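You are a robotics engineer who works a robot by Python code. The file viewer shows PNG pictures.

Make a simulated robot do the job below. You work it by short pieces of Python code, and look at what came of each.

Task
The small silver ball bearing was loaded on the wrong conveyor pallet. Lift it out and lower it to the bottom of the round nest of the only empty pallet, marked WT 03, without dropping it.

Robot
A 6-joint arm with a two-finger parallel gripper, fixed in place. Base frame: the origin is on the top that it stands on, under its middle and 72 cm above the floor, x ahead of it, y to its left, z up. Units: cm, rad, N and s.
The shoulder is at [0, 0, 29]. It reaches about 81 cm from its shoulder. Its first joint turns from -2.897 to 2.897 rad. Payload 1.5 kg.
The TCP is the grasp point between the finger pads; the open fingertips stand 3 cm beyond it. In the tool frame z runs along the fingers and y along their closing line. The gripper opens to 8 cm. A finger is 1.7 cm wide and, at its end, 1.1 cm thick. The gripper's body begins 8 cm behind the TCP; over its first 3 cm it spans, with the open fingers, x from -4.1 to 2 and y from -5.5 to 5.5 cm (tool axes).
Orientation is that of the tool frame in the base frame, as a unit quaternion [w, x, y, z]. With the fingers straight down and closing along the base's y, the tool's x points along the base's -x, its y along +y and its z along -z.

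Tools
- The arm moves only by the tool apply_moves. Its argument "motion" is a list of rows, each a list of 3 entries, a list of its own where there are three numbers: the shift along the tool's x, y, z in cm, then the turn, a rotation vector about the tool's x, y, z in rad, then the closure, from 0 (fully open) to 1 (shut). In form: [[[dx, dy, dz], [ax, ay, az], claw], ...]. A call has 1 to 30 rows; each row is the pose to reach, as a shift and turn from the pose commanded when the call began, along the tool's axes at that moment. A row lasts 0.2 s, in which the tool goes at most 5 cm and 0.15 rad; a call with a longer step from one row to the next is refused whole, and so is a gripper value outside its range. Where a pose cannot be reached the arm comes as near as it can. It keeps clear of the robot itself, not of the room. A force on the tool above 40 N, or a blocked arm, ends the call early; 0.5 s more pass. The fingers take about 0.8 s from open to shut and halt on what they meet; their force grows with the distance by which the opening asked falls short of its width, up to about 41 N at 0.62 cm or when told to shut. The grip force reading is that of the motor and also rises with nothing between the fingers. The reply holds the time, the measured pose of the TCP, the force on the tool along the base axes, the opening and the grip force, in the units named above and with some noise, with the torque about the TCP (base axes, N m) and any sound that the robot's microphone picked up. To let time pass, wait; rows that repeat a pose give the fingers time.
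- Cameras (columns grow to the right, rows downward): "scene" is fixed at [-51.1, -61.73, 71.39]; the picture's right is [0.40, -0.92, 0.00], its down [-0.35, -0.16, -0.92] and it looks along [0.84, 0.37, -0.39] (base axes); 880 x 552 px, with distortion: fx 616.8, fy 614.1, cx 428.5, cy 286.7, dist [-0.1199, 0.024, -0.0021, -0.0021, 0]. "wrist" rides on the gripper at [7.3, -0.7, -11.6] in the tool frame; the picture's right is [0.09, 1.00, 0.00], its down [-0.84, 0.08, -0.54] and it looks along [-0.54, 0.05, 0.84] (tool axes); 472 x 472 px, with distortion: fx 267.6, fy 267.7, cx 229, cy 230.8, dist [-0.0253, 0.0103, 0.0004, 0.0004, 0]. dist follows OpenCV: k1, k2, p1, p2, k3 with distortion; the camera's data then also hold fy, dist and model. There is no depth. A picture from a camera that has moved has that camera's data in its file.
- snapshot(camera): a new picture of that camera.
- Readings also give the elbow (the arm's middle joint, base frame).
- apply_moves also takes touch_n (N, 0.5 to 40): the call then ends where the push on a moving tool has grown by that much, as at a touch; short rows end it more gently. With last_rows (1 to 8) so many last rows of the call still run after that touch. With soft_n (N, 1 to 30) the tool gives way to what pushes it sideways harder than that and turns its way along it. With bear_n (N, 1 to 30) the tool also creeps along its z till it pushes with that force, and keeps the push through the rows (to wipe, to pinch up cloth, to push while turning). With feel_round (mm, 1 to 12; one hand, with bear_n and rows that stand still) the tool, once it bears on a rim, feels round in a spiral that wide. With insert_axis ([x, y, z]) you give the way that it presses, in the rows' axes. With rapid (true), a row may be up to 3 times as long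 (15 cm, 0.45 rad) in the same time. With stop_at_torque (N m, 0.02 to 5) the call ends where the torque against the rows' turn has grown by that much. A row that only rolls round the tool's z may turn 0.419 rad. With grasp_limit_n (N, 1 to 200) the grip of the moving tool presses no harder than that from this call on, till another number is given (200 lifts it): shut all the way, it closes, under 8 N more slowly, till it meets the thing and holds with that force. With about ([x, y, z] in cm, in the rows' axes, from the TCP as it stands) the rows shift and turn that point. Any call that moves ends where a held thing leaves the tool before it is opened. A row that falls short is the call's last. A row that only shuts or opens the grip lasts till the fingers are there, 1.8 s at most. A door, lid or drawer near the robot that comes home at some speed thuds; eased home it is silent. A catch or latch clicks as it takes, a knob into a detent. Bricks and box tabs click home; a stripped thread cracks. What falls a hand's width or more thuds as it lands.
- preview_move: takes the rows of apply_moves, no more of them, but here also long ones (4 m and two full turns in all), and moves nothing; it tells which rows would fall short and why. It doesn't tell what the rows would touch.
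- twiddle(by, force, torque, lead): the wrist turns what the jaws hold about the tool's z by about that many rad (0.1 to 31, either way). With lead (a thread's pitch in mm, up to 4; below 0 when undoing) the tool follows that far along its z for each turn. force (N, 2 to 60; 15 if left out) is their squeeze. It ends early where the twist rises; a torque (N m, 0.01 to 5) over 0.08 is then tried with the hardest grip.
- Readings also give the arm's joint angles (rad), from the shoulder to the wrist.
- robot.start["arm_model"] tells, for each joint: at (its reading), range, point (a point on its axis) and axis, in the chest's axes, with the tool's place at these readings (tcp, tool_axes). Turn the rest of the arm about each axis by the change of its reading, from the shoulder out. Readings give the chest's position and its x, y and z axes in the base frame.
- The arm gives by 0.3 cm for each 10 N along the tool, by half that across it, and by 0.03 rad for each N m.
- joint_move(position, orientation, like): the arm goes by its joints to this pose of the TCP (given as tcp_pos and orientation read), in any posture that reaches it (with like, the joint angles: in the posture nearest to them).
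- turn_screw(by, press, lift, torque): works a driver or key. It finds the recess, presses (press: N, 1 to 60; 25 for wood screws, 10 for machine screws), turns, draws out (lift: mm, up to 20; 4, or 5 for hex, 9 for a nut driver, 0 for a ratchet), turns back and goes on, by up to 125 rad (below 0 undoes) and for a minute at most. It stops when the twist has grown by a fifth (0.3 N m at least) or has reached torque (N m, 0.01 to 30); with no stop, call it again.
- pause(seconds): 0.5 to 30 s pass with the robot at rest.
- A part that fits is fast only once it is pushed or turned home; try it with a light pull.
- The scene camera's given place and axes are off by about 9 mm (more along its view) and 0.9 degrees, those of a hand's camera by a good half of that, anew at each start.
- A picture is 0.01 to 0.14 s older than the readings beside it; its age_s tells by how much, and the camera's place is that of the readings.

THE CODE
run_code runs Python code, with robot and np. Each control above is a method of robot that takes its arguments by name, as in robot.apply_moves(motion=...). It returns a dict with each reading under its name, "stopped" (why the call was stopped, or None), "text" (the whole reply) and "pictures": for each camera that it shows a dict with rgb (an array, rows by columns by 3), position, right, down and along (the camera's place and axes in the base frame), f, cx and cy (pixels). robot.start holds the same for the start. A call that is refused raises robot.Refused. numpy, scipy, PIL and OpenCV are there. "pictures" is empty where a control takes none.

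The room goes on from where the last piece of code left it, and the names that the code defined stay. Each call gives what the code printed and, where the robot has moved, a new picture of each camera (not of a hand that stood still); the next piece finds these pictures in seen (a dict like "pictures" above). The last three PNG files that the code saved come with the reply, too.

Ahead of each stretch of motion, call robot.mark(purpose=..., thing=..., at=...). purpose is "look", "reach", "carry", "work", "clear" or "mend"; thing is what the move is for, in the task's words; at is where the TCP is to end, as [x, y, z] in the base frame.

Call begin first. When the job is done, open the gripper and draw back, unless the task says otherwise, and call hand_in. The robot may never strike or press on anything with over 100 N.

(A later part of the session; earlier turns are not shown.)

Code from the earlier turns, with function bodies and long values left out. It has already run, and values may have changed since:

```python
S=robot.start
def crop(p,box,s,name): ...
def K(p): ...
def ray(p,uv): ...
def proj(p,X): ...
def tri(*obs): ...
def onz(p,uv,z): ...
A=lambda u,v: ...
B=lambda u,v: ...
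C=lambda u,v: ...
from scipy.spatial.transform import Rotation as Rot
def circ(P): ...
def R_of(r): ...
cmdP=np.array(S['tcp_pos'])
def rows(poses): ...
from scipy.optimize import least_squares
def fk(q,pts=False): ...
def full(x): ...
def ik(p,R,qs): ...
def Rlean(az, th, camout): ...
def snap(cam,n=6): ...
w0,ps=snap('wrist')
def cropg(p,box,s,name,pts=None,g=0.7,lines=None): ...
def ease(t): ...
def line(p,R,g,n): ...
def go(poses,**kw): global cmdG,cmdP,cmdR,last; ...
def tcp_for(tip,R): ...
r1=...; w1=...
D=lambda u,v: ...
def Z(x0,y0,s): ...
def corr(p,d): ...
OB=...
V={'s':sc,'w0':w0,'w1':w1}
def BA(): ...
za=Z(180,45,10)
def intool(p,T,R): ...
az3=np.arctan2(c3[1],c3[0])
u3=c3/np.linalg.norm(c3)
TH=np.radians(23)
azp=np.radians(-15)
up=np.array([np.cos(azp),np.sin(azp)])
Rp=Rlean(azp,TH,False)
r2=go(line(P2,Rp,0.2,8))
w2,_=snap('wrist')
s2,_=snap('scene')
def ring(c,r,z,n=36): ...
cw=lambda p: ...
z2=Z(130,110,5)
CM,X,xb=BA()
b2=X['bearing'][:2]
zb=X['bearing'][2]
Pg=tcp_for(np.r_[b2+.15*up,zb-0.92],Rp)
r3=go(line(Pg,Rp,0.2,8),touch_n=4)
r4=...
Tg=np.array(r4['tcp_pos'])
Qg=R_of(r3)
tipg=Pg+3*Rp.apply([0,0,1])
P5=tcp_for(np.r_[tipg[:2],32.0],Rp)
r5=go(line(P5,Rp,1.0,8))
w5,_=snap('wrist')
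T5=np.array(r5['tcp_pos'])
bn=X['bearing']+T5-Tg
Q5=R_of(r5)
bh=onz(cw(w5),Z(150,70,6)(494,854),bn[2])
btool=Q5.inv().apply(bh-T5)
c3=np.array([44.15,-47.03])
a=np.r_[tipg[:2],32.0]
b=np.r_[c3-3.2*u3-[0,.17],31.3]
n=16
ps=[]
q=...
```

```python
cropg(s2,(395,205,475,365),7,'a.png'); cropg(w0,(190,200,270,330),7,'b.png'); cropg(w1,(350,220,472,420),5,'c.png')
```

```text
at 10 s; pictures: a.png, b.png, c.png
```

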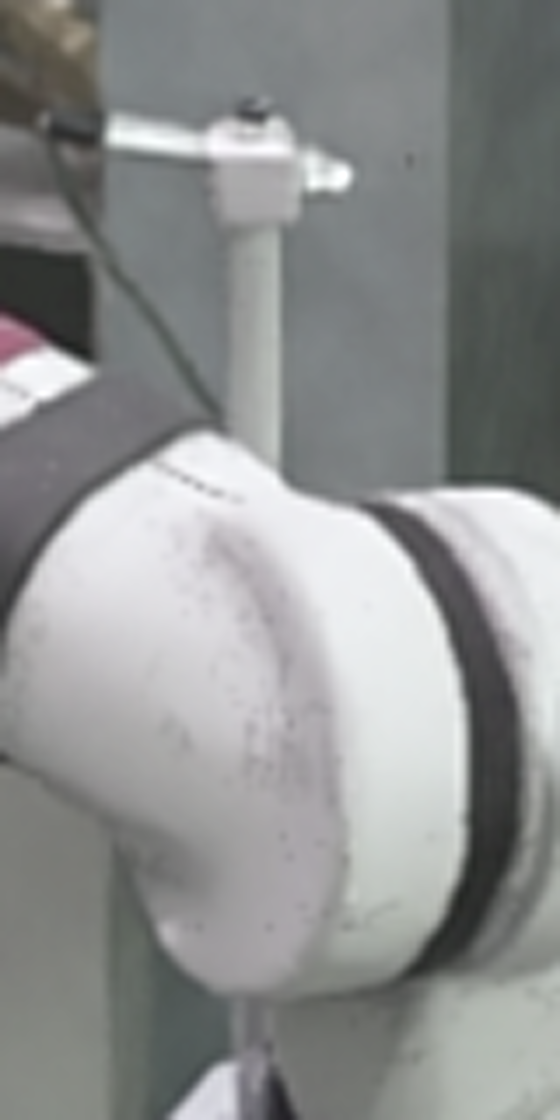

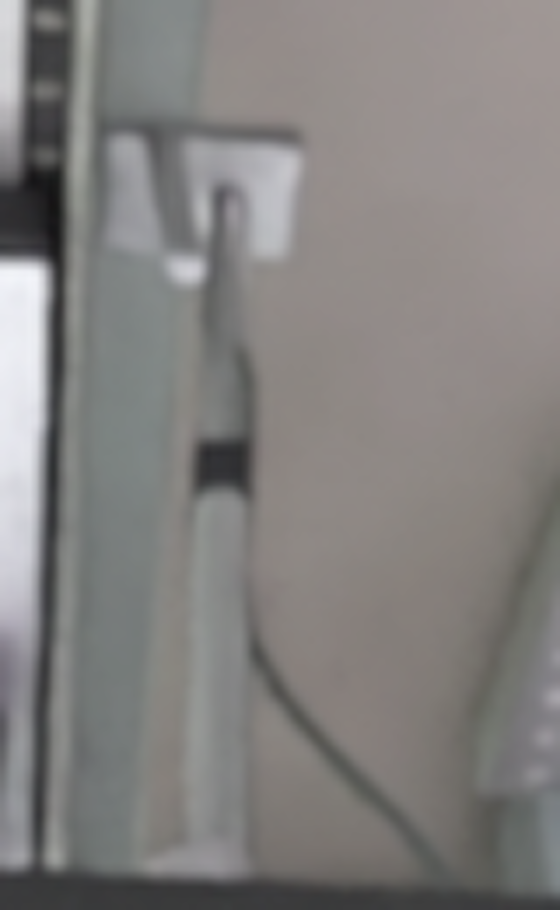

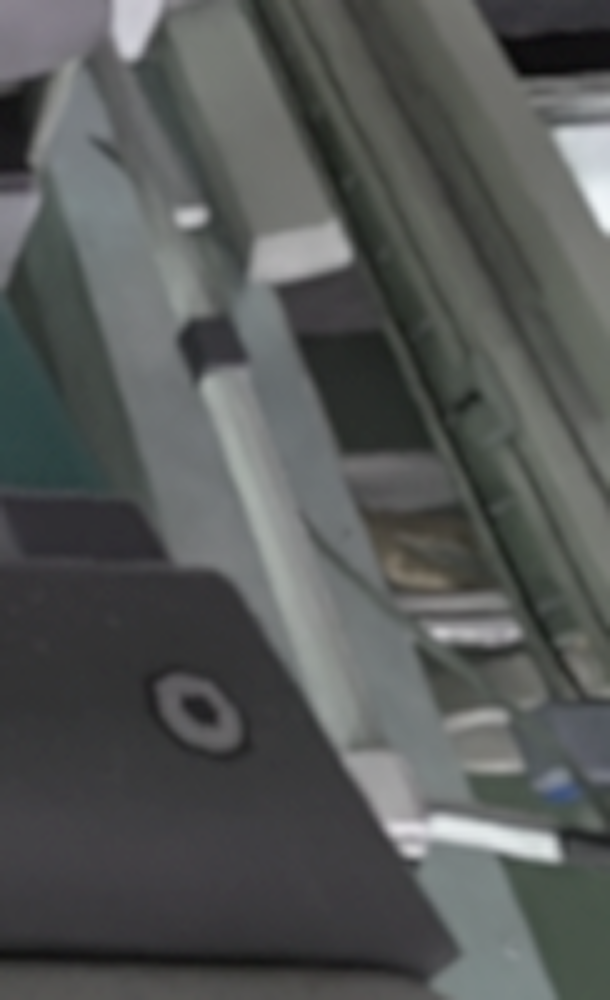

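```python
ya=Z(395,205,7);yb=Z(190,200,7);yc=Z(350,220,5)
clip=tri((CM['s'],(432,299)),(CM['w0'],yb(222,466)),(CM['w1'],yc(212,345)));print('clip',clip)
end=tri((CM['s'],ya(105,130)),(CM['w1'],yc(560,842)));print('sensor end',end)
print('head base',tri((CM['s'],ya(256,226)),(CM['w1'],yc(362,750))))
o,d=ray(CM['s'],ya(252,100)); top=o+d*((clip[0][:2]-o[:2])@d[:2])/(d[:2]@d[:2]); print('top',top)
def segd(P,a,b): t=np.clip((P-a)@(b-a)/((b-a)@(b-a)),0,1); return np.linalg.norm(P-a-t*(b-a))
for th in (23,):
  for daz in(-20,-10,0,10,20):
    R=Rlean(az3+np.radians(daz),np.radians(th),False)
    q,e=ik(tcp_for(np.r_[c3+.15*u3,21],R),R,[.82,1.0,0,.5,-.45,1.5,-.5]); P=fk(q,True)[2]
    print(daz,q.round(2),round(e,2),P[2:].round(1).tolist(),[round(min(segd(Y,P[i],P[i+1]) for i in range(1,5)),1) for Y in(top,end[0],end[0]+[0,1.5,0])])
P=fk(np.array(r2['joint angles']),True)[2]
pts=np.concatenate([np.linspace(P[i],P[i+1],12) for i in range(1,5)])
cropg(s2,(160,160,510,400),3,'a.png',proj(CM['s'],pts)); print([(p-CM['s']['position'])@CM['s']['along'] for p in P])
```

```text
clip (array([ 30.81, -26.76,  29.75]), [0.18, 0.17, 0.02])
sensor end (array([ 29.44, -23.92,  42.67]), [0.01, 0.01])
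head base (array([ 30.1 , -27.09,  40.67]), [0.05, 0.05])
top [ 30.81466194 -26.77105583  43.27663855]
-20 [ 0.76  1.04  0.    0.54 -0.57  1.42  0.04] 0.0 [[19.9, -18.8, 41.7], [26.5, -24.9, 44.6], [40.3, -38.0, 44.5], [41.4, -40.5, 38.0]] [np.float64(2.1), np.float64(3.4), np.float64(4.3)]
-10 [ 0.79  0.99  0.    0.63 -0.46  1.33 -0.14] 0.0 [[18.9, -18.9, 42.9], [25.3, -25.3, 45.5], [38.8, -38.8, 44.5], [40.3, -41.1, 38.0]] [np.float64(3.4), np.float64(4.7), np.float64(5.7)]
0 [ 0.82  0.98  0.    0.66 -0.36  1.3  -0.36] 0.0 [[18.2, -19.3, 43.3], [24.4, -26.0, 45.7], [37.4, -39.9, 44.5], [39.3, -41.9, 38.0]] [np.float64(4.6), np.float64(5.9), np.float64(6.8)]
10 [ 0.85  0.99  0.    0.63 -0.28  1.33 -0.6 ] 0.0 [[17.7, -20.1, 42.9], [23.7, -26.9, 45.5], [36.3, -41.2, 44.5], [38.5, -42.8, 38.0]] [np.float64(5.8), np.float64(6.8), np.float64(7.8)]
20 [ 0.88  1.04  0.    0.54 -0.24  1.42 -0.85] 0.0 [[17.5, -21.1, 41.7], [23.2, -28.0, 44.6], [35.4, -42.6, 44.5], [37.8, -43.9, 38.0]] [np.float64(6.8), np.float64(7.6), np.float64(8.5)]
[np.float64(86.53260308756823), np.float64(82.44085471803761), np.float64(64.03999334897478), np.float64(59.3758122832842), np.float64(52.84916875695521), np.float64(57.44691143236454)]
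at 10 s; pictures: a.png
```

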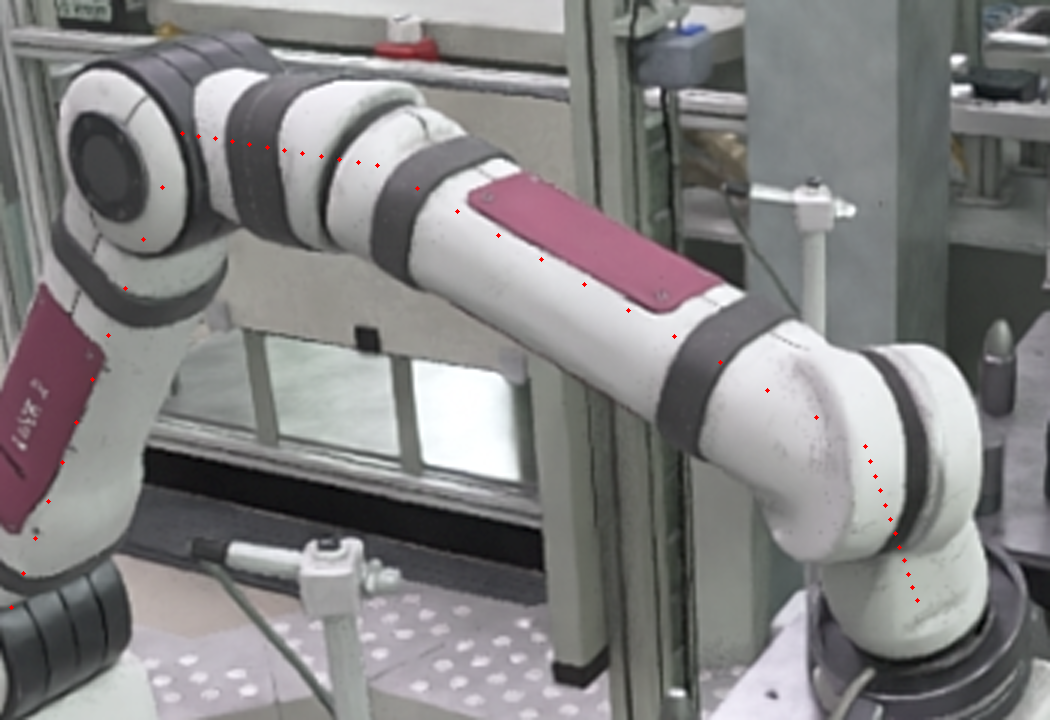

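```python
azq=az3+np.radians(17); R3=Rlean(azq,TH,False); uq=np.array([np.cos(azq),np.sin(azq)])
stip=np.array([30.2,-29.2,42.5])
desc=[(-3.2,31),(-2,27),(-1,25),(.15,22.3),(.15,21),(.5,22)]
for off,zt in desc:
    q,e=ik(tcp_for(np.r_[c3+off*u3,zt],R3),R3,[.82,1.0,0,.5,-.45,1.5,-.5]); P=fk(q,True)[2]
    print(off,zt,q.round(2),round(e,2),[round(min(segd(Y,P[i],P[i+1]) for i in range(1,5)),1) for Y in(top,stip)])
b=np.r_[c3-3.2*u3-[0,.17],31.0]; ps=[]
for k in range(1,n+1):
    s=ease(k/n); R=Rlean(azp+(azq-azp)*s,TH,False); tip=a+(b-a)*s; tip[2]+=2.0*np.sin(np.pi*k/n)
    ps.append((tcp_for(tip,R),R,1.0))
t=robot.preview_move(motion=rows(ps+[(tcp_for(np.r_[c3+off*u3-[0,.17],zt],R3),R3,1) for off,zt in desc[:-1]]))['text']; print(t)
if t.startswith('every row'):
    robot.mark(purpose='carry',thing='small silver ball bearing',at=ps[-1][0].round(1).tolist())
    r6=go(ps); w6,_=snap('wrist'); s6,_=snap('scene')
    sh=np.r_[c3-b2,0]
    cropg(w6,(0,0,472,340),3,'a.png',proj(cw(w6),np.r_[ring(c3,6.05,25.81),ring(c3,1.0,20.9,12),[X[k]+sh for k in('padL','padFL','padNR','padR','hole1','hole2','hole3','hole4','pin','post02')]]))
    cropg(s6,(380,120,680,380),3,'b.png')
```

```text
-3.2 31 [ 0.87  0.88  0.    0.48 -0.37  1.68 -0.86] 0.0 [np.float64(10.7), np.float64(10.6)]
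-2 27 [ 0.87  0.9   0.    0.59 -0.3   1.51 -0.81] 0.0 [np.float64(8.9), np.float64(8.3)]
-1 25 [ 0.87  0.96  0.    0.55 -0.29  1.49 -0.8 ] 0.0 [np.float64(7.7), np.float64(6.8)]
0.15 22.3 [ 0.87  1.03  0.    0.5  -0.28  1.46 -0.79] 0.0 [np.float64(6.6), np.float64(5.1)]
0.15 21 [ 0.87  1.02  0.    0.58 -0.25  1.38 -0.77] 0.0 [np.float64(6.5), np.float64(4.8)]
0.5 22 [ 0.87  1.07  0.    0.44 -0.29  1.49 -0.8 ] 0.0 [np.float64(6.4), np.float64(4.7)]
every row is in reach
time_s: 13.6
tcp_pos: [41.0, -44.37, 33.7]
orientation: [0.193, 0.252, 0.947, -0.051]
wrist_force: [-0.4, -1.1, -1.3]
moment: [0.01, -0.01, 0.0]
gripper_width: 5.06
gripper_force: 32.1
joint angles: [0.874, 0.899, 0.0, 0.45, -0.377, 1.696, -0.866]
elbow: [16.23, -19.43, 45.04]
joints allow a turn about the tool's z of: [3.84, -2.094]
chest position: [-0.14, 0.06, 28.94]
chest axes: [[1.0, 0.0, 0.0], [0.0, 1.0, 0.0], [0.0, 0.0, 1.0]]
at 14 s; pictures: scene, wrist, a.png, b.png
```

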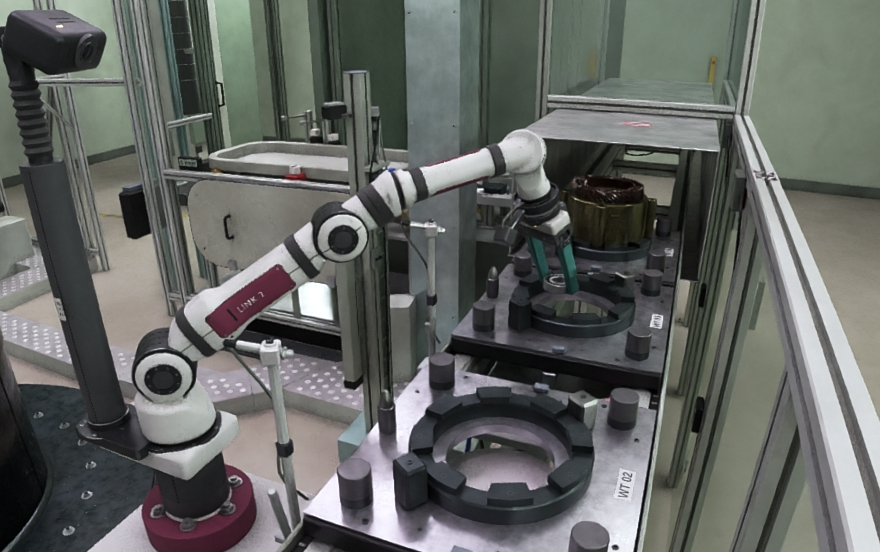

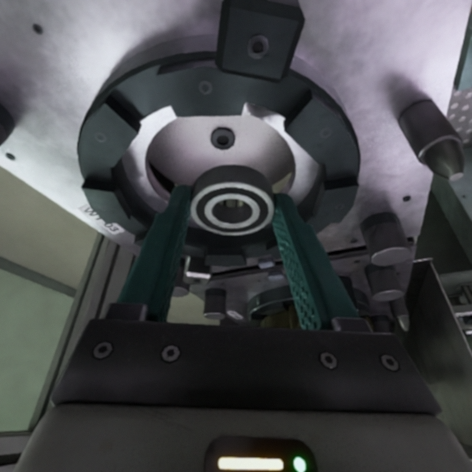

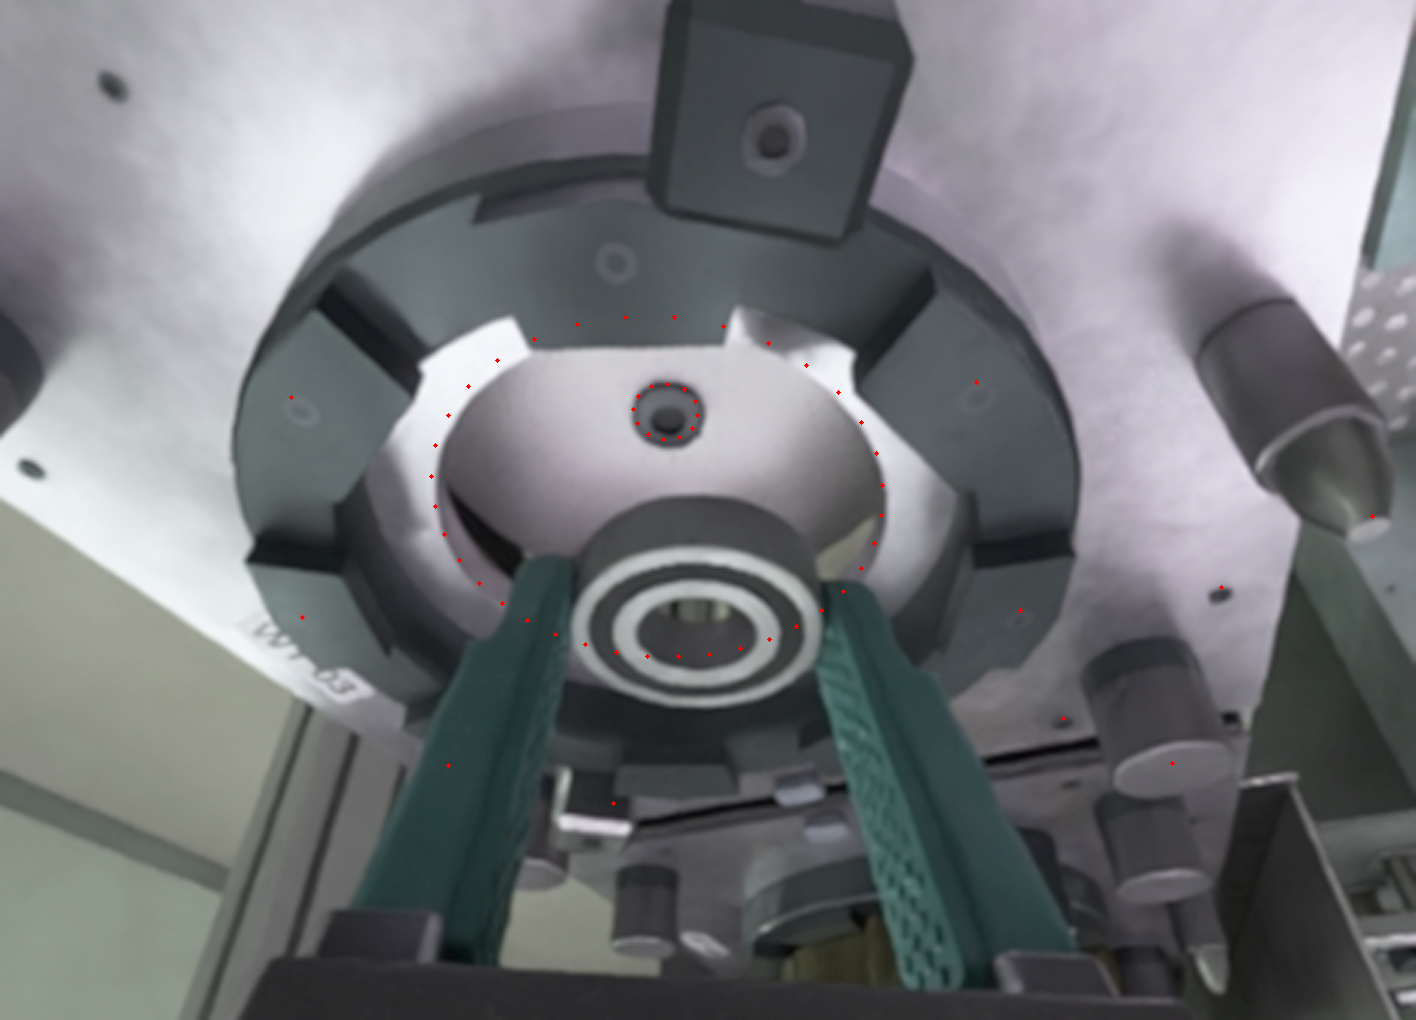

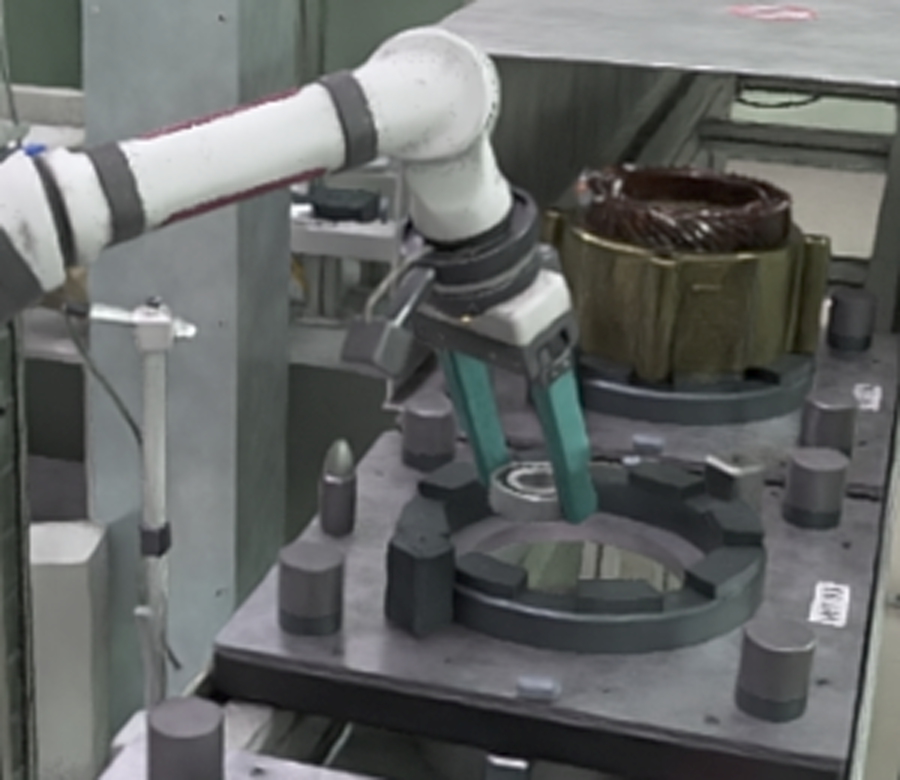

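```python
cropg(w5,(0,0,472,340),3,'a.png'); cropg(w6,(150,70,310,260),6,'b.png')
```

```text
at 14 s; pictures: a.png, b.png
```

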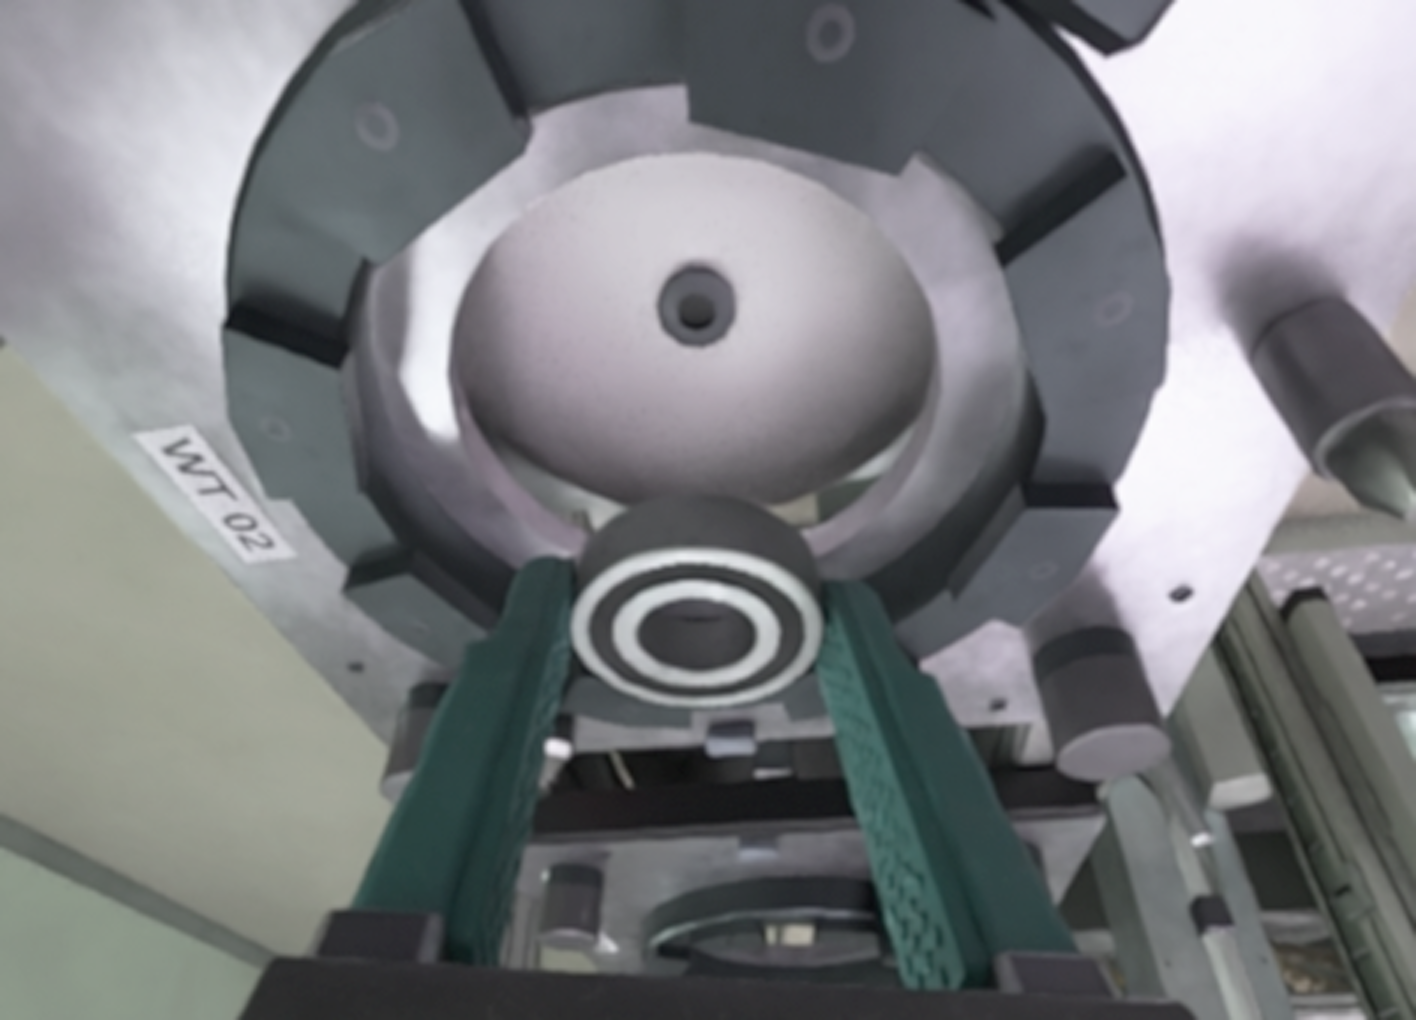

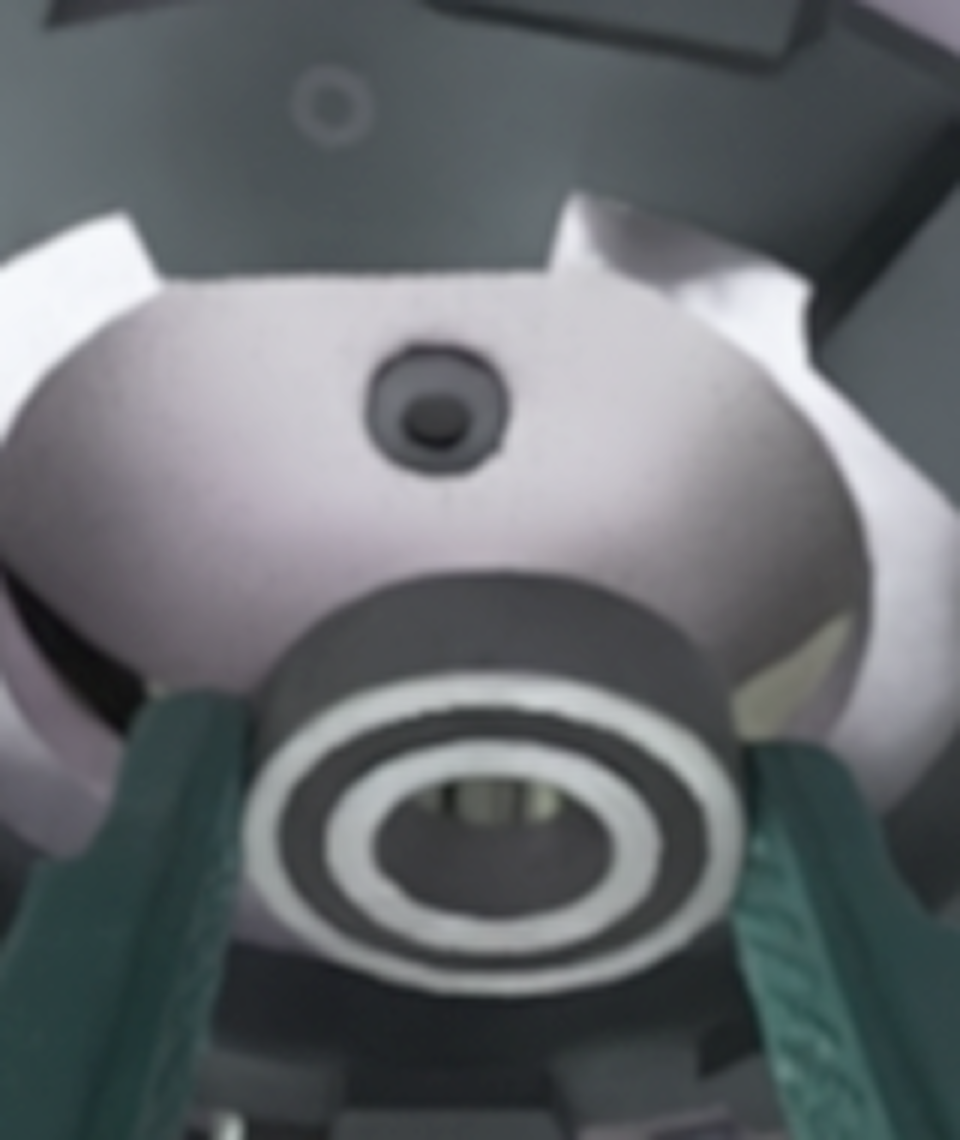

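```python
V['w5']=w5; z5=Z(150,70,6)
for k,u in dict(padNR=(377,126),padL=(1114,308),padFL=(1043,570),padR=(274,429),hole1=(1181,593),hole2=(997,704),hole4=(356,667),post02=(1113,753),l1=(134,435),l2=(190,425),l3=(297,556),l4=(248,563)).items(): OB[k]['w5']=D(*u)
OB['padNL']=dict(s=A(253,581),w2=D(890,285),w5=D(830,32))
OB['boss']=dict(w0=Z(40,5,10)(425,405),w1=za(443,440),w5=z5(493,203))
CM,X,xb=BA()
o6={'padNR':D(301,411),'padNL':z5(333,105),'padL':D(976,396),'padFL':D(1018,620),'hole1':D(1220,595),'hole2':D(1062,722),'pin':D(1369,528),'post02':D(1172,769),'boss':z5(437,421)}
W6=cw(w6); B2=X['boss']
def f6(x,ks):
    Rz=Rot.from_rotvec([0,0,x[3]]); return np.concatenate([proj(W6,Rz.apply(X[k]-B2)+x[:3])[0]-o6[k] for k in ks])
for ks in (list(o6),list(o6)[:-1]):
    s=least_squares(f6,[44,-47,20.9,0],args=(ks,)); print(s.x.round(3),f6(s.x,list(o6)).round(1))
print('boss on same z',onz(W6,o6['boss'],B2[2]),'WT02 by w5',onz(cw(w5),z5(493,203),B2[2]))
T6=np.array(r6['tcp_pos']);Q6=R_of(r6)
edge=[(243,830),(747,835),(495,673),(495,995),(320,712),(670,718),(315,945),(675,948)]
for dz in(-.2,0,.2):
    z=X['bearing'][2]+T6[2]-Tg[2]+dz; print(z,circ([onz(W6,z5(*e),z) for e in edge]))
print('r from w1',circ([onz(CM['w1'],za(*q),X['bearing'][2]) for q in [(440,197),(168,480),(710,475),(440,752),(250,270),(630,275),(255,670),(628,668)]]))
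print('held top',T6+Q6.apply(btool),'cmd',cmdP,'meas',T6,'lean',np.degrees(np.arccos(-Q6.apply([0,0,1])[2])),np.degrees(np.arccos(-Qg.apply([0,0,1])[2])),Q6.apply([0,1,0]),Qg.apply([0,1,0]))
```

```text
rms 0.5795610666059209 [-0.278 -0.497 -0.115 -0.023  0.009  0.014 -0.308  0.181 -0.744  0.
  0.008  0.007]
bearing [  2.7  -46.96  21.89] [0.13 0.08 0.16]
post02 [ 14.48 -35.09  29.71] [0.13 0.08 0.13]
pin [  2.74 -32.75  31.34] [0.1  0.07 0.13]
post03L [ 32.14 -35.05  29.58] [0.27 0.14 0.22]
post03R [ 32.13 -59.    29.55] [0.3  0.19 0.19]
hole1 [ 11.46 -32.77  25.81] [0.12 0.09 0.13]
hole2 [ 17.25 -37.56  25.8 ] [0.15 0.1  0.13]
hole3 [ 17.24 -56.47  25.81] [0.17 0.14 0.14]
hole4 [ 11.46 -61.23  25.81] [0.18 0.14 0.14]
label [ 44.67 -60.99  25.81] [0.31 0.25 0.14]
l1 [  0.78 -61.83  25.8 ] [0.15 0.13 0.13]
l2 [  0.74 -60.11  25.78] [0.15 0.12 0.14]
l3 [  5.69 -60.09  25.8 ] [0.16 0.12 0.14]
l4 [  5.78 -61.76  25.8 ] [0.17 0.14 0.14]
blk [ 12.05 -54.26  29.98] [0.16 0.12 0.15]
tag03 [ 28.86 -47.95  26.35] [0.24 0.15 0.2 ]
padL [ -0.78 -38.49  28.89] [0.1  0.06 0.12]
padFL [  6.19 -38.51  28.93] [0.12 0.06 0.12]
padNR [ -5.73 -50.46  28.9 ] [0.12 0.08 0.12]
padR [ -0.74 -55.47  28.92] [0.14 0.1  0.12]
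padNL [ -5.72 -43.44  28.88] [0.12 0.06 0.15]
boss [  2.68 -46.97  20.86] [0.14 0.08 0.2 ]
[ 4.4434e+01 -4.7074e+01  2.0899e+01  1.0000e-03] [-0.1  0.2 -0.2 -0.2  0.5  0.2  0.6 -0.4  0.2 -0.4  0.2  0.1 -0.7  0.4
 -0.1  0.1 -0.2 -0.1]
[ 4.4432e+01 -4.7075e+01  2.0900e+01  1.0000e-03] [-0.2  0.2 -0.2 -0.3  0.5  0.2  0.6 -0.4  0.2 -0.4  0.1  0.1 -0.7  0.4
 -0.2  0.1 -0.2 -0.1]
boss on same z [ 44.47860626 -47.07980248  20.85955992] WT02 by w5 [  2.62711459 -46.98396827  20.85955992]
31.616963910195736 (array([ 42.43, -44.94]), np.float64(2.64), array([-0.04, -0.03,  0.01,  0.04,  0.02,  0.02,  0.  , -0.02]))
31.816963910195735 (array([ 42.2 , -44.83]), np.float64(2.59), array([-0.04, -0.03,  0.01,  0.04,  0.02,  0.02,  0.  , -0.02]))
32.016963910195734 (array([ 41.97, -44.72]), np.float64(2.54), array([-0.04, -0.03,  0.01,  0.04,  0.02,  0.02,  0.  , -0.02]))
r from w1 (array([  2.73, -46.99]), np.float64(2.56), array([ 0.  , -0.02, -0.01,  0.05, -0.01,  0.04, -0.  , -0.05]))
held top [ 41.95677534 -44.83132356  31.83372824] cmd [ 40.94272521 -44.28423937  33.76151456] meas [ 41.   -44.37  33.7 ] lean 23.028118245196225 23.17242411816325 [4.96893006e-01 8.67811547e-01 6.77889504e-04] [ 0.26131313  0.96525347 -0.00109221]
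at 14 s; pictures: none, as the robot has not moved
```

```python
print(onz(W6,z5(494,854),31.83))
for w,r in((w0,S),(w1,r1),(w2,r2),(w5,r5),(w6,r6)):
    t=intool(w,np.array(r['tcp_pos']),R_of(r)); print(t['position'].round(2),t['along'].round(4),t['right'].round(4))
x=robot.snapshot(camera='wrist'); print({k:v for k,v in x.items() if k!='pictures'})
x=robot.preview_move(motion=[[[0,0,0],[0,0,0],1]]); print({k:v for k,v in x.items() if k!='pictures'})
print(r6['pictures']['wrist']['position'],w6['position'],r5['pictures']['wrist']['position'],w5['position'])
```

```text
[ 42.17995955 -44.81553309  31.83      ]
[  7.41  -0.54 -11.48] [-0.541   0.0487  0.8396] [0.0924 0.9958 0.0017]
[  7.11  -0.72 -11.47] [-0.5392  0.0511  0.8406] [ 0.0927  0.9957 -0.0011]
[  7.31  -0.67 -11.58] [-0.5382  0.0512  0.8413] [ 0.0923  0.9957 -0.0015]
[  7.31  -0.62 -11.55] [-0.5364  0.0505  0.8424] [9.400e-02 9.956e-01 2.000e-04]
[  7.23  -0.49 -11.44] [-0.5416  0.049   0.8393] [9.170e-02 9.958e-01 9.000e-04]
{'stopped': None, 'text': 'taken', 'taken': ''}
{'stopped': None, 'text': 'every row is in reach', 'every row is in reach': ''}
Traceback (most recent call last):
  File "code21", line 7, in <module>
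    print(r6['pictures']['wrist']['position'],w6['position'],r5['pictures']['wrist']['position'],w5['position'])
          ~~~~~~~~~~~~~~^^^^^^^^^
KeyError: 'wrist'
at 14 s; pictures: scene, wrist
```

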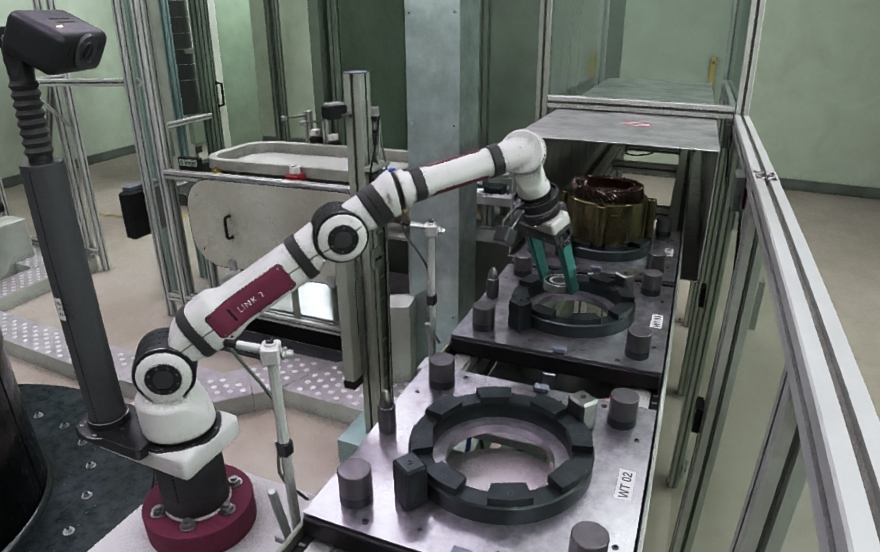

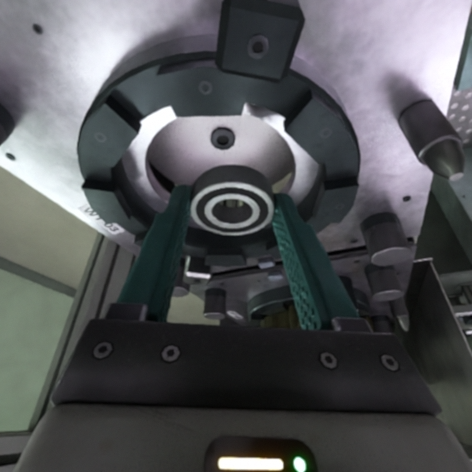

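```python
W5=cw(w5); Bm=lambda p:np.c_[p['right'],p['down'],p['along']]
bcam=Bm(W5).T@(onz(W5,z5(494,854),X['bearing'][2]+P5[2]-Pg[2])-W5['position'])
h1=W6['position']+Bm(W6)@bcam; h2=onz(W6,z5(494,854),31.92); h=(h1+h2)/2; bcam=Bm(W6).T@(h-W6['position']); print(h1,h2)
B3=s.x[:3]; goal=np.r_[B3[:2],B3[2]+X['bearing'][2]-B2[2]]
P6=cmdP.copy(); Pd=P6+goal-h; print('place TCP',Pd,'pick z',Pg[2])
Ph=Pd+[0,0,1.0]; n=10; ps=[]
for k in range(1,n+1):
    sz=ease(k/n); sx=1-(1-sz)**1.25
    ps.append((np.r_[P6[:2]+(Ph-P6)[:2]*sx,P6[2]+(Ph-P6)[2]*sz],R3,1.0))
t=robot.preview_move(motion=rows(ps))['text']; print(t)
if t.startswith('every row'):
    robot.mark(purpose='carry',thing='small silver ball bearing',at=Pd.round(1).tolist())
    r7=go(ps,touch_n=6); w7,_=snap('wrist'); s7,_=snap('scene')
    cropg(w7,(0,0,472,340),3,'a.png',proj(cw(w7),np.array([X[k]-B2+B3 for k in o6])),g=.5)
    cropg(s7,(380,170,680,380),3,'b.png')
    W7=cw(w7); print('held',W7['position']+Bm(W7)@bcam,'goal',goal)
```

```text
[ 42.18722791 -44.81846689  31.82301627] [ 42.07647279 -44.76673524  31.92      ]
place TCP [ 43.24247348 -46.56654872  23.81723816] pick z 23.745572097257984
every row is in reach
time_s: 18.1
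tcp_pos: [43.05, -46.34, 24.98]
orientation: [0.193, 0.252, 0.947, -0.051]
wrist_force: [0.8, -0.1, -1.2]
moment: [0.02, -0.02, 0.03]
gripper_width: 5.06
gripper_force: 32.1
joint angles: [0.871, 1.021, 0.0, 0.532, -0.265, 1.435, -0.787]
elbow: [17.36, -20.68, 42.27]
joints allow a turn about the tool's z of: [3.665, -2.094]
chest position: [-0.14, 0.06, 28.94]
chest axes: [[1.0, 0.0, 0.0], [0.0, 1.0, 0.0], [0.0, 0.0, 1.0]]
held [ 44.12138146 -47.0041427   23.11897968] goal [ 44.43159862 -47.07491042  21.92723173]
at 18 s; pictures: scene, wrist, a.png, b.png
```

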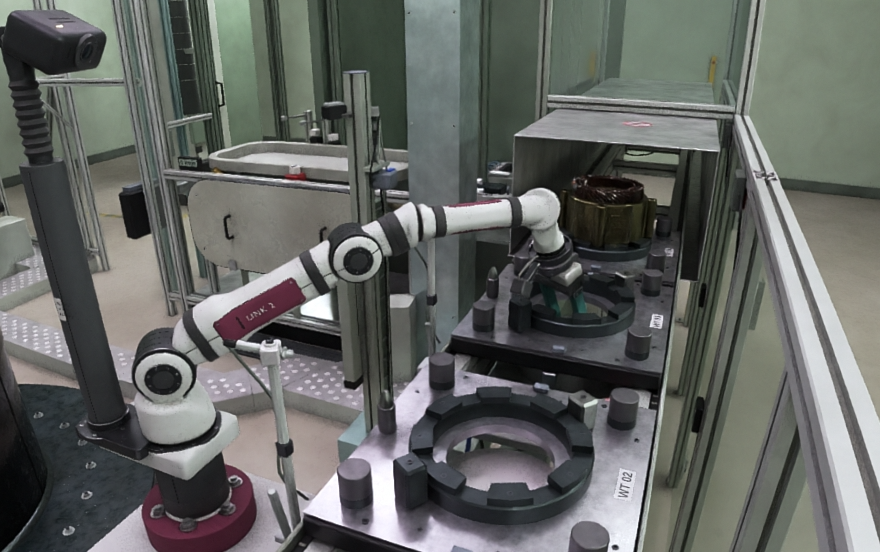

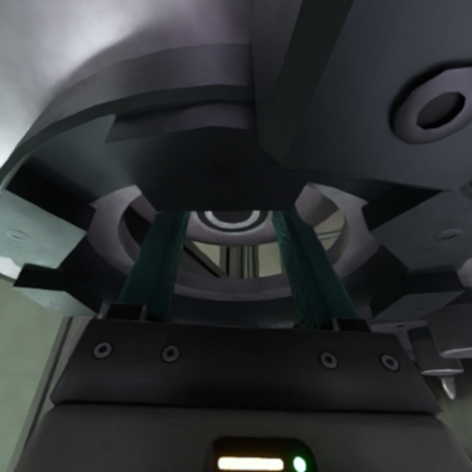

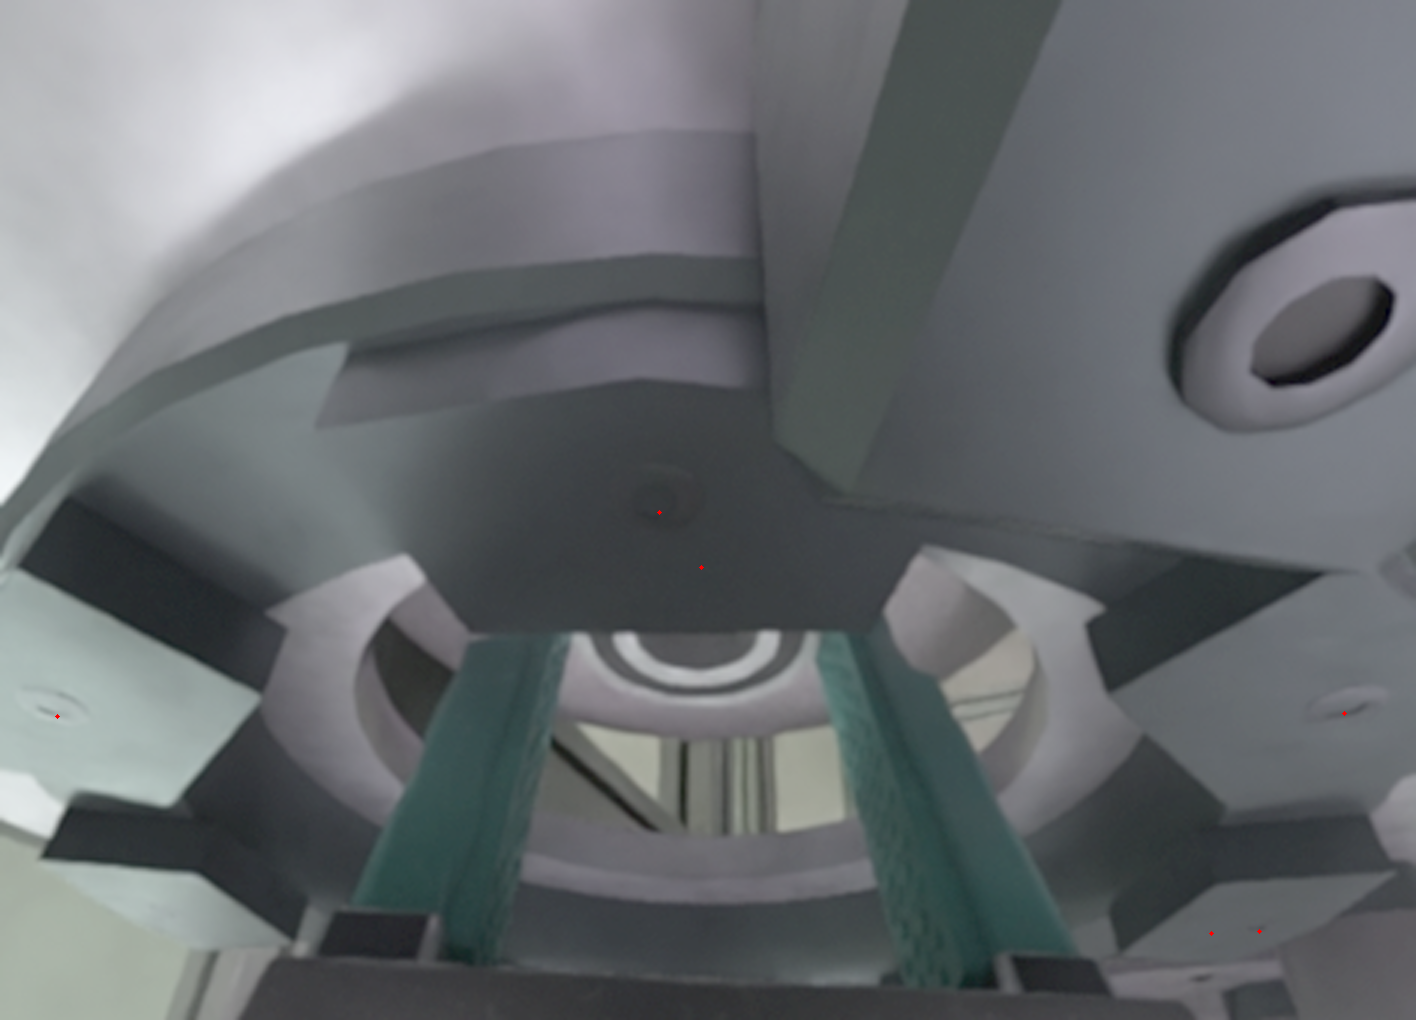

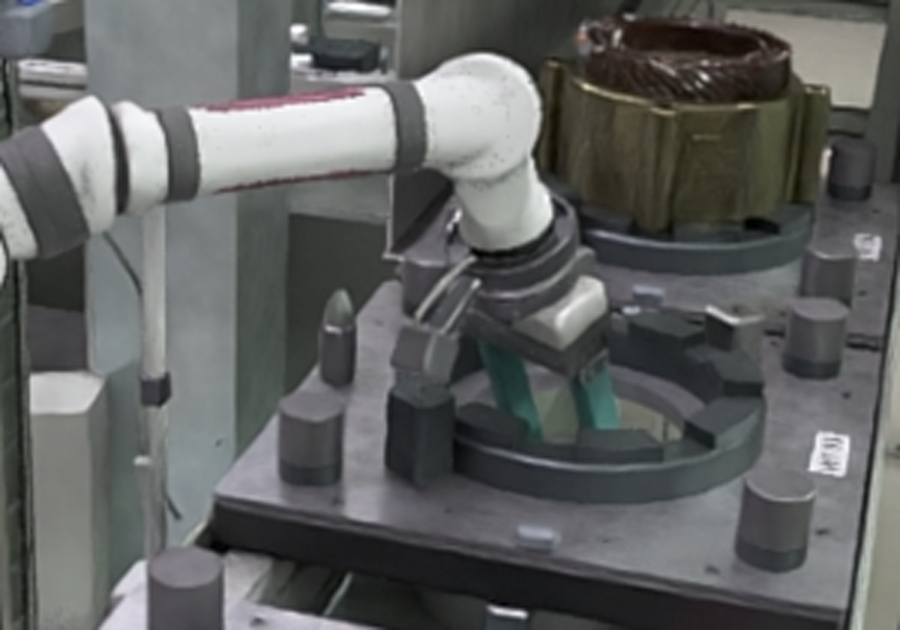

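```python
o7={'padNR':D(54,708),'padNL':D(658,499),'padL':D(1349,705)}
rim=[D(*q) for q in [(354,690),(372,632),(372,765),(1046,715),(1030,645),(1020,785),(700,877),(600,868),(800,871)]]
def f7(d):
    W=dict(W7); W['position']=W7['position']+d
    r=[(proj(W,X[k]-B2+B3)[0]-o7[k])/2 for k in o7]
    r.append([(np.linalg.norm((onz(W,u,25.85)-B3)[:2])-6.05)/.08 for u in rim]); return np.concatenate(r)
s7f=least_squares(f7,np.zeros(3)); print(s7f.x.round(2),s7f.fun.round(1))
h7=W7['position']+s7f.x+Bm(W7)@bcam; print(h7,goal-h7)
```

```text
[ 0.14 -0.06  0.02] [-1.  -0.2 -0.  -0.7  0.8 -0.2  0.4  0.5  3.3  0.4  0.3  3.3 -1.2 -0.8
 -0.9]
[ 44.26185639 -47.05997602  23.13605246] [ 0.16974223 -0.0149344  -1.20882073]
at 18 s; pictures: none, as the robot has not moved
```

```python
P7=cmdP.copy(); dxy=np.array([.15,-.03])
ps=[(P7+np.r_[dxy*min(1,(i+1)/2),-dz],R3,1.0) for i,dz in enumerate([.25,.5,.7,.85,1.0,1.12,1.24,1.36,1.48,1.6])]
robot.mark(purpose='carry',thing='small silver ball bearing',at=(P7+np.r_[dxy,-1.2]).round(1).tolist())
r8=go(ps,touch_n=3); w8,_=snap('wrist'); W8=cw(w8); print('held',W8['position']+Bm(W8)@bcam,'goal',goal)
cropg(w8,(0,0,472,340),3,'a.png',proj(W8,np.array([X[k]-B2+B3 for k in o6])),g=.5)
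```

```text
time_s: 20.4
tcp_pos: [43.4, -46.56, 23.8]
orientation: [0.193, 0.252, 0.947, -0.051]
wrist_force: [-0.7, 1.3, 0.5]
moment: [-0.03, 0.01, 0.02]
gripper_width: 5.06
gripper_force: 32.6
joint angles: [0.867, 1.03, 0.0, 0.555, -0.251, 1.395, -0.775]
elbow: [17.5, -20.79, 41.95]
joints allow a turn about the tool's z of: [3.665, -2.094]
chest position: [-0.14, 0.06, 28.94]
chest axes: [[1.0, 0.0, 0.0], [0.0, 1.0, 0.0], [0.0, 0.0, 1.0]]
stopped in row 9: the force on the tool changed by as much as was asked; the commanded pose now lies on the row's line, as far along as the tool got
held [ 44.4322348  -47.0773788   21.92199748] goal [ 44.43159862 -47.07491042  21.92723173]
at 20 s; pictures: scene, wrist, a.png
```

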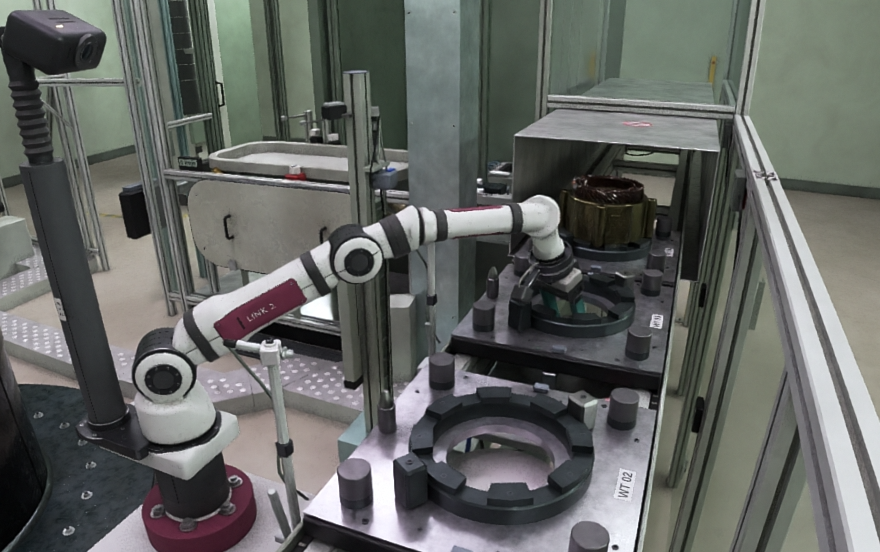

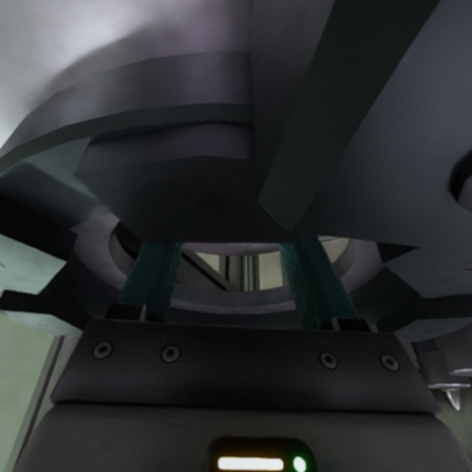

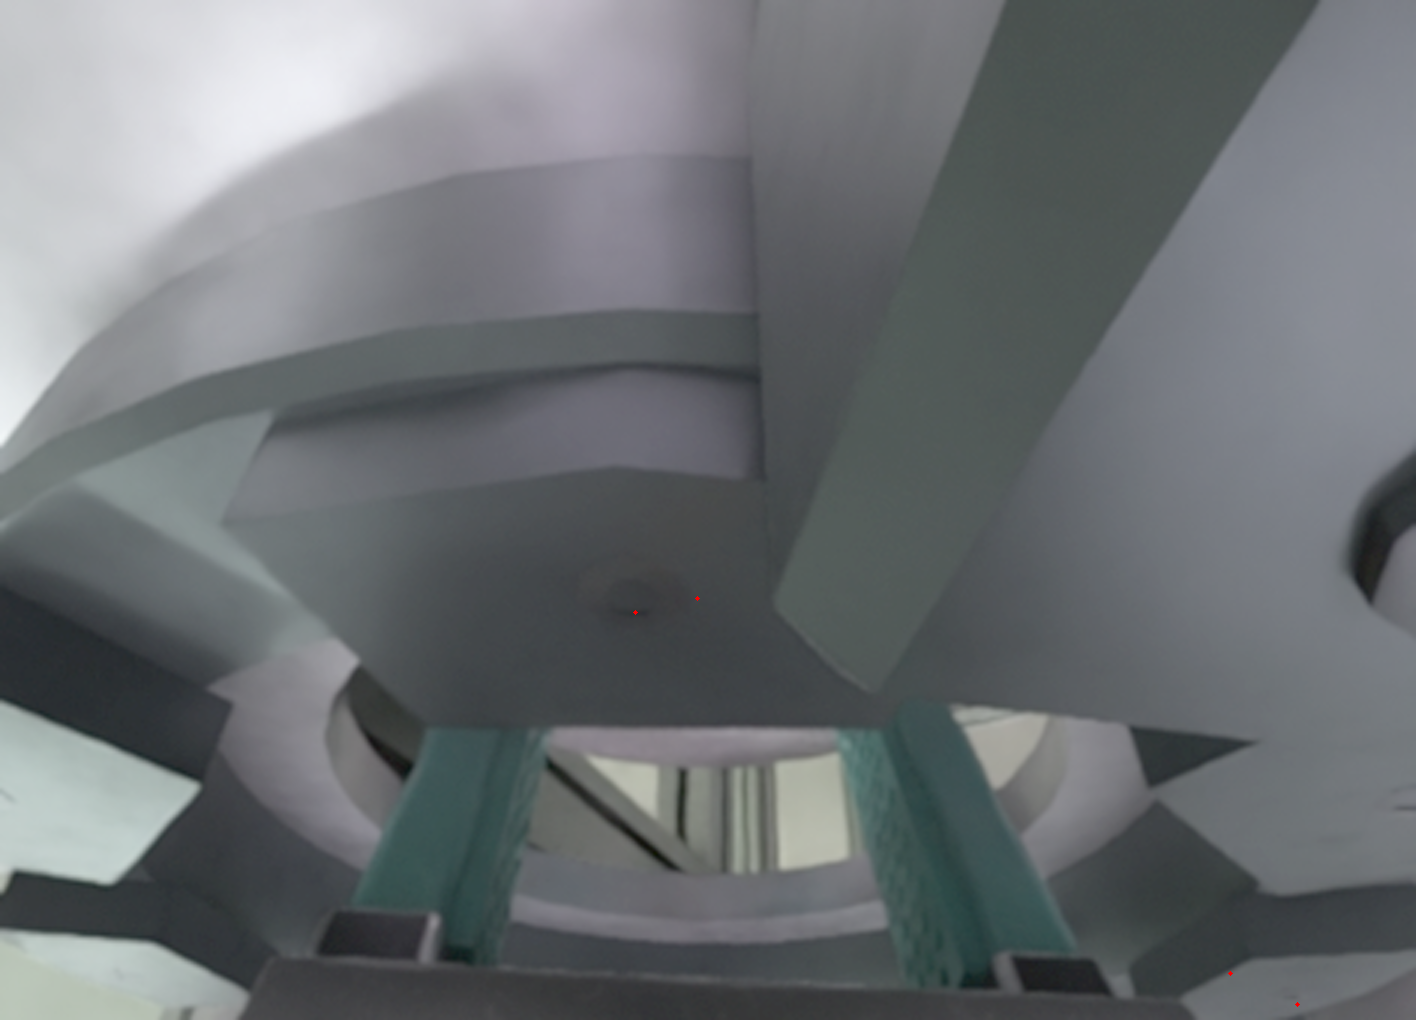

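```python
cmdR=R3; P8=cmdP.copy()
Pe=P8+np.r_[-9.5*u3,17.5]; n=13; ps=[]
for k in range(1,n+1):
    sz=ease(k/n); sx=.35*sz+.65*sz**2
    ps.append((np.r_[P8[:2]+(Pe-P8)[:2]*sx,P8[2]+(Pe-P8)[2]*sz],R3,0.2 if sz<.65 else 0.0))
t=robot.preview_move(motion=rows(ps))['text']; print(t)
if t.startswith('every row'):
    robot.mark(purpose='clear',thing='small silver ball bearing',at=Pe.round(1).tolist())
    r9=go([(P8,R3,0.2)])
    if r9['gripper_width']>6 and not r9['stopped']:
        r10=go(ps); w10,_=snap('wrist'); W10=cw(w10)
        cropg(w10,(140,60,310,210),6,'a.png',proj(W10,np.r_[ring(goal,2.57,goal[2]),[goal]]))
```

```text
every row is in reach
time_s: 20.9
tcp_pos: [43.4, -46.56, 23.8]
orientation: [0.193, 0.252, 0.947, -0.051]
wrist_force: [0.1, -0.3, 0.3]
mean force: [0.4, 0.3, 0.22]
moment: [0.02, -0.01, 0.0]
gripper_width: 6.45
gripper_force: 0.2
joint angles: [0.867, 1.03, 0.0, 0.557, -0.251, 1.395, -0.775]
elbow: [17.5, -20.79, 41.95]
joints allow a turn about the tool's z of: [3.665, -2.094]
chest position: [-0.14, 0.06, 28.94]
chest axes: [[1.0, 0.0, 0.0], [0.0, 1.0, 0.0], [0.0, 0.0, 1.0]]
time_s: 24.0
tcp_pos: [36.77, -39.6, 41.38]
orientation: [0.194, 0.253, 0.946, -0.053]
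wrist_force: [0.4, -0.4, 0.5]
moment: [-0.01, 0.02, -0.02]
gripper_width: 8.0
gripper_force: 0.0
joint angles: [0.881, 0.592, 0.0, 0.731, -0.389, 1.726, -0.881]
elbow: [12.06, -14.88, 52.41]
joints allow a turn about the tool's z of: [3.84, -2.094]
chest position: [-0.14, 0.06, 28.94]
chest axes: [[1.0, 0.0, 0.0], [0.0, 1.0, 0.0], [0.0, 0.0, 1.0]]
at 24 s; pictures: scene, wrist, a.png
```

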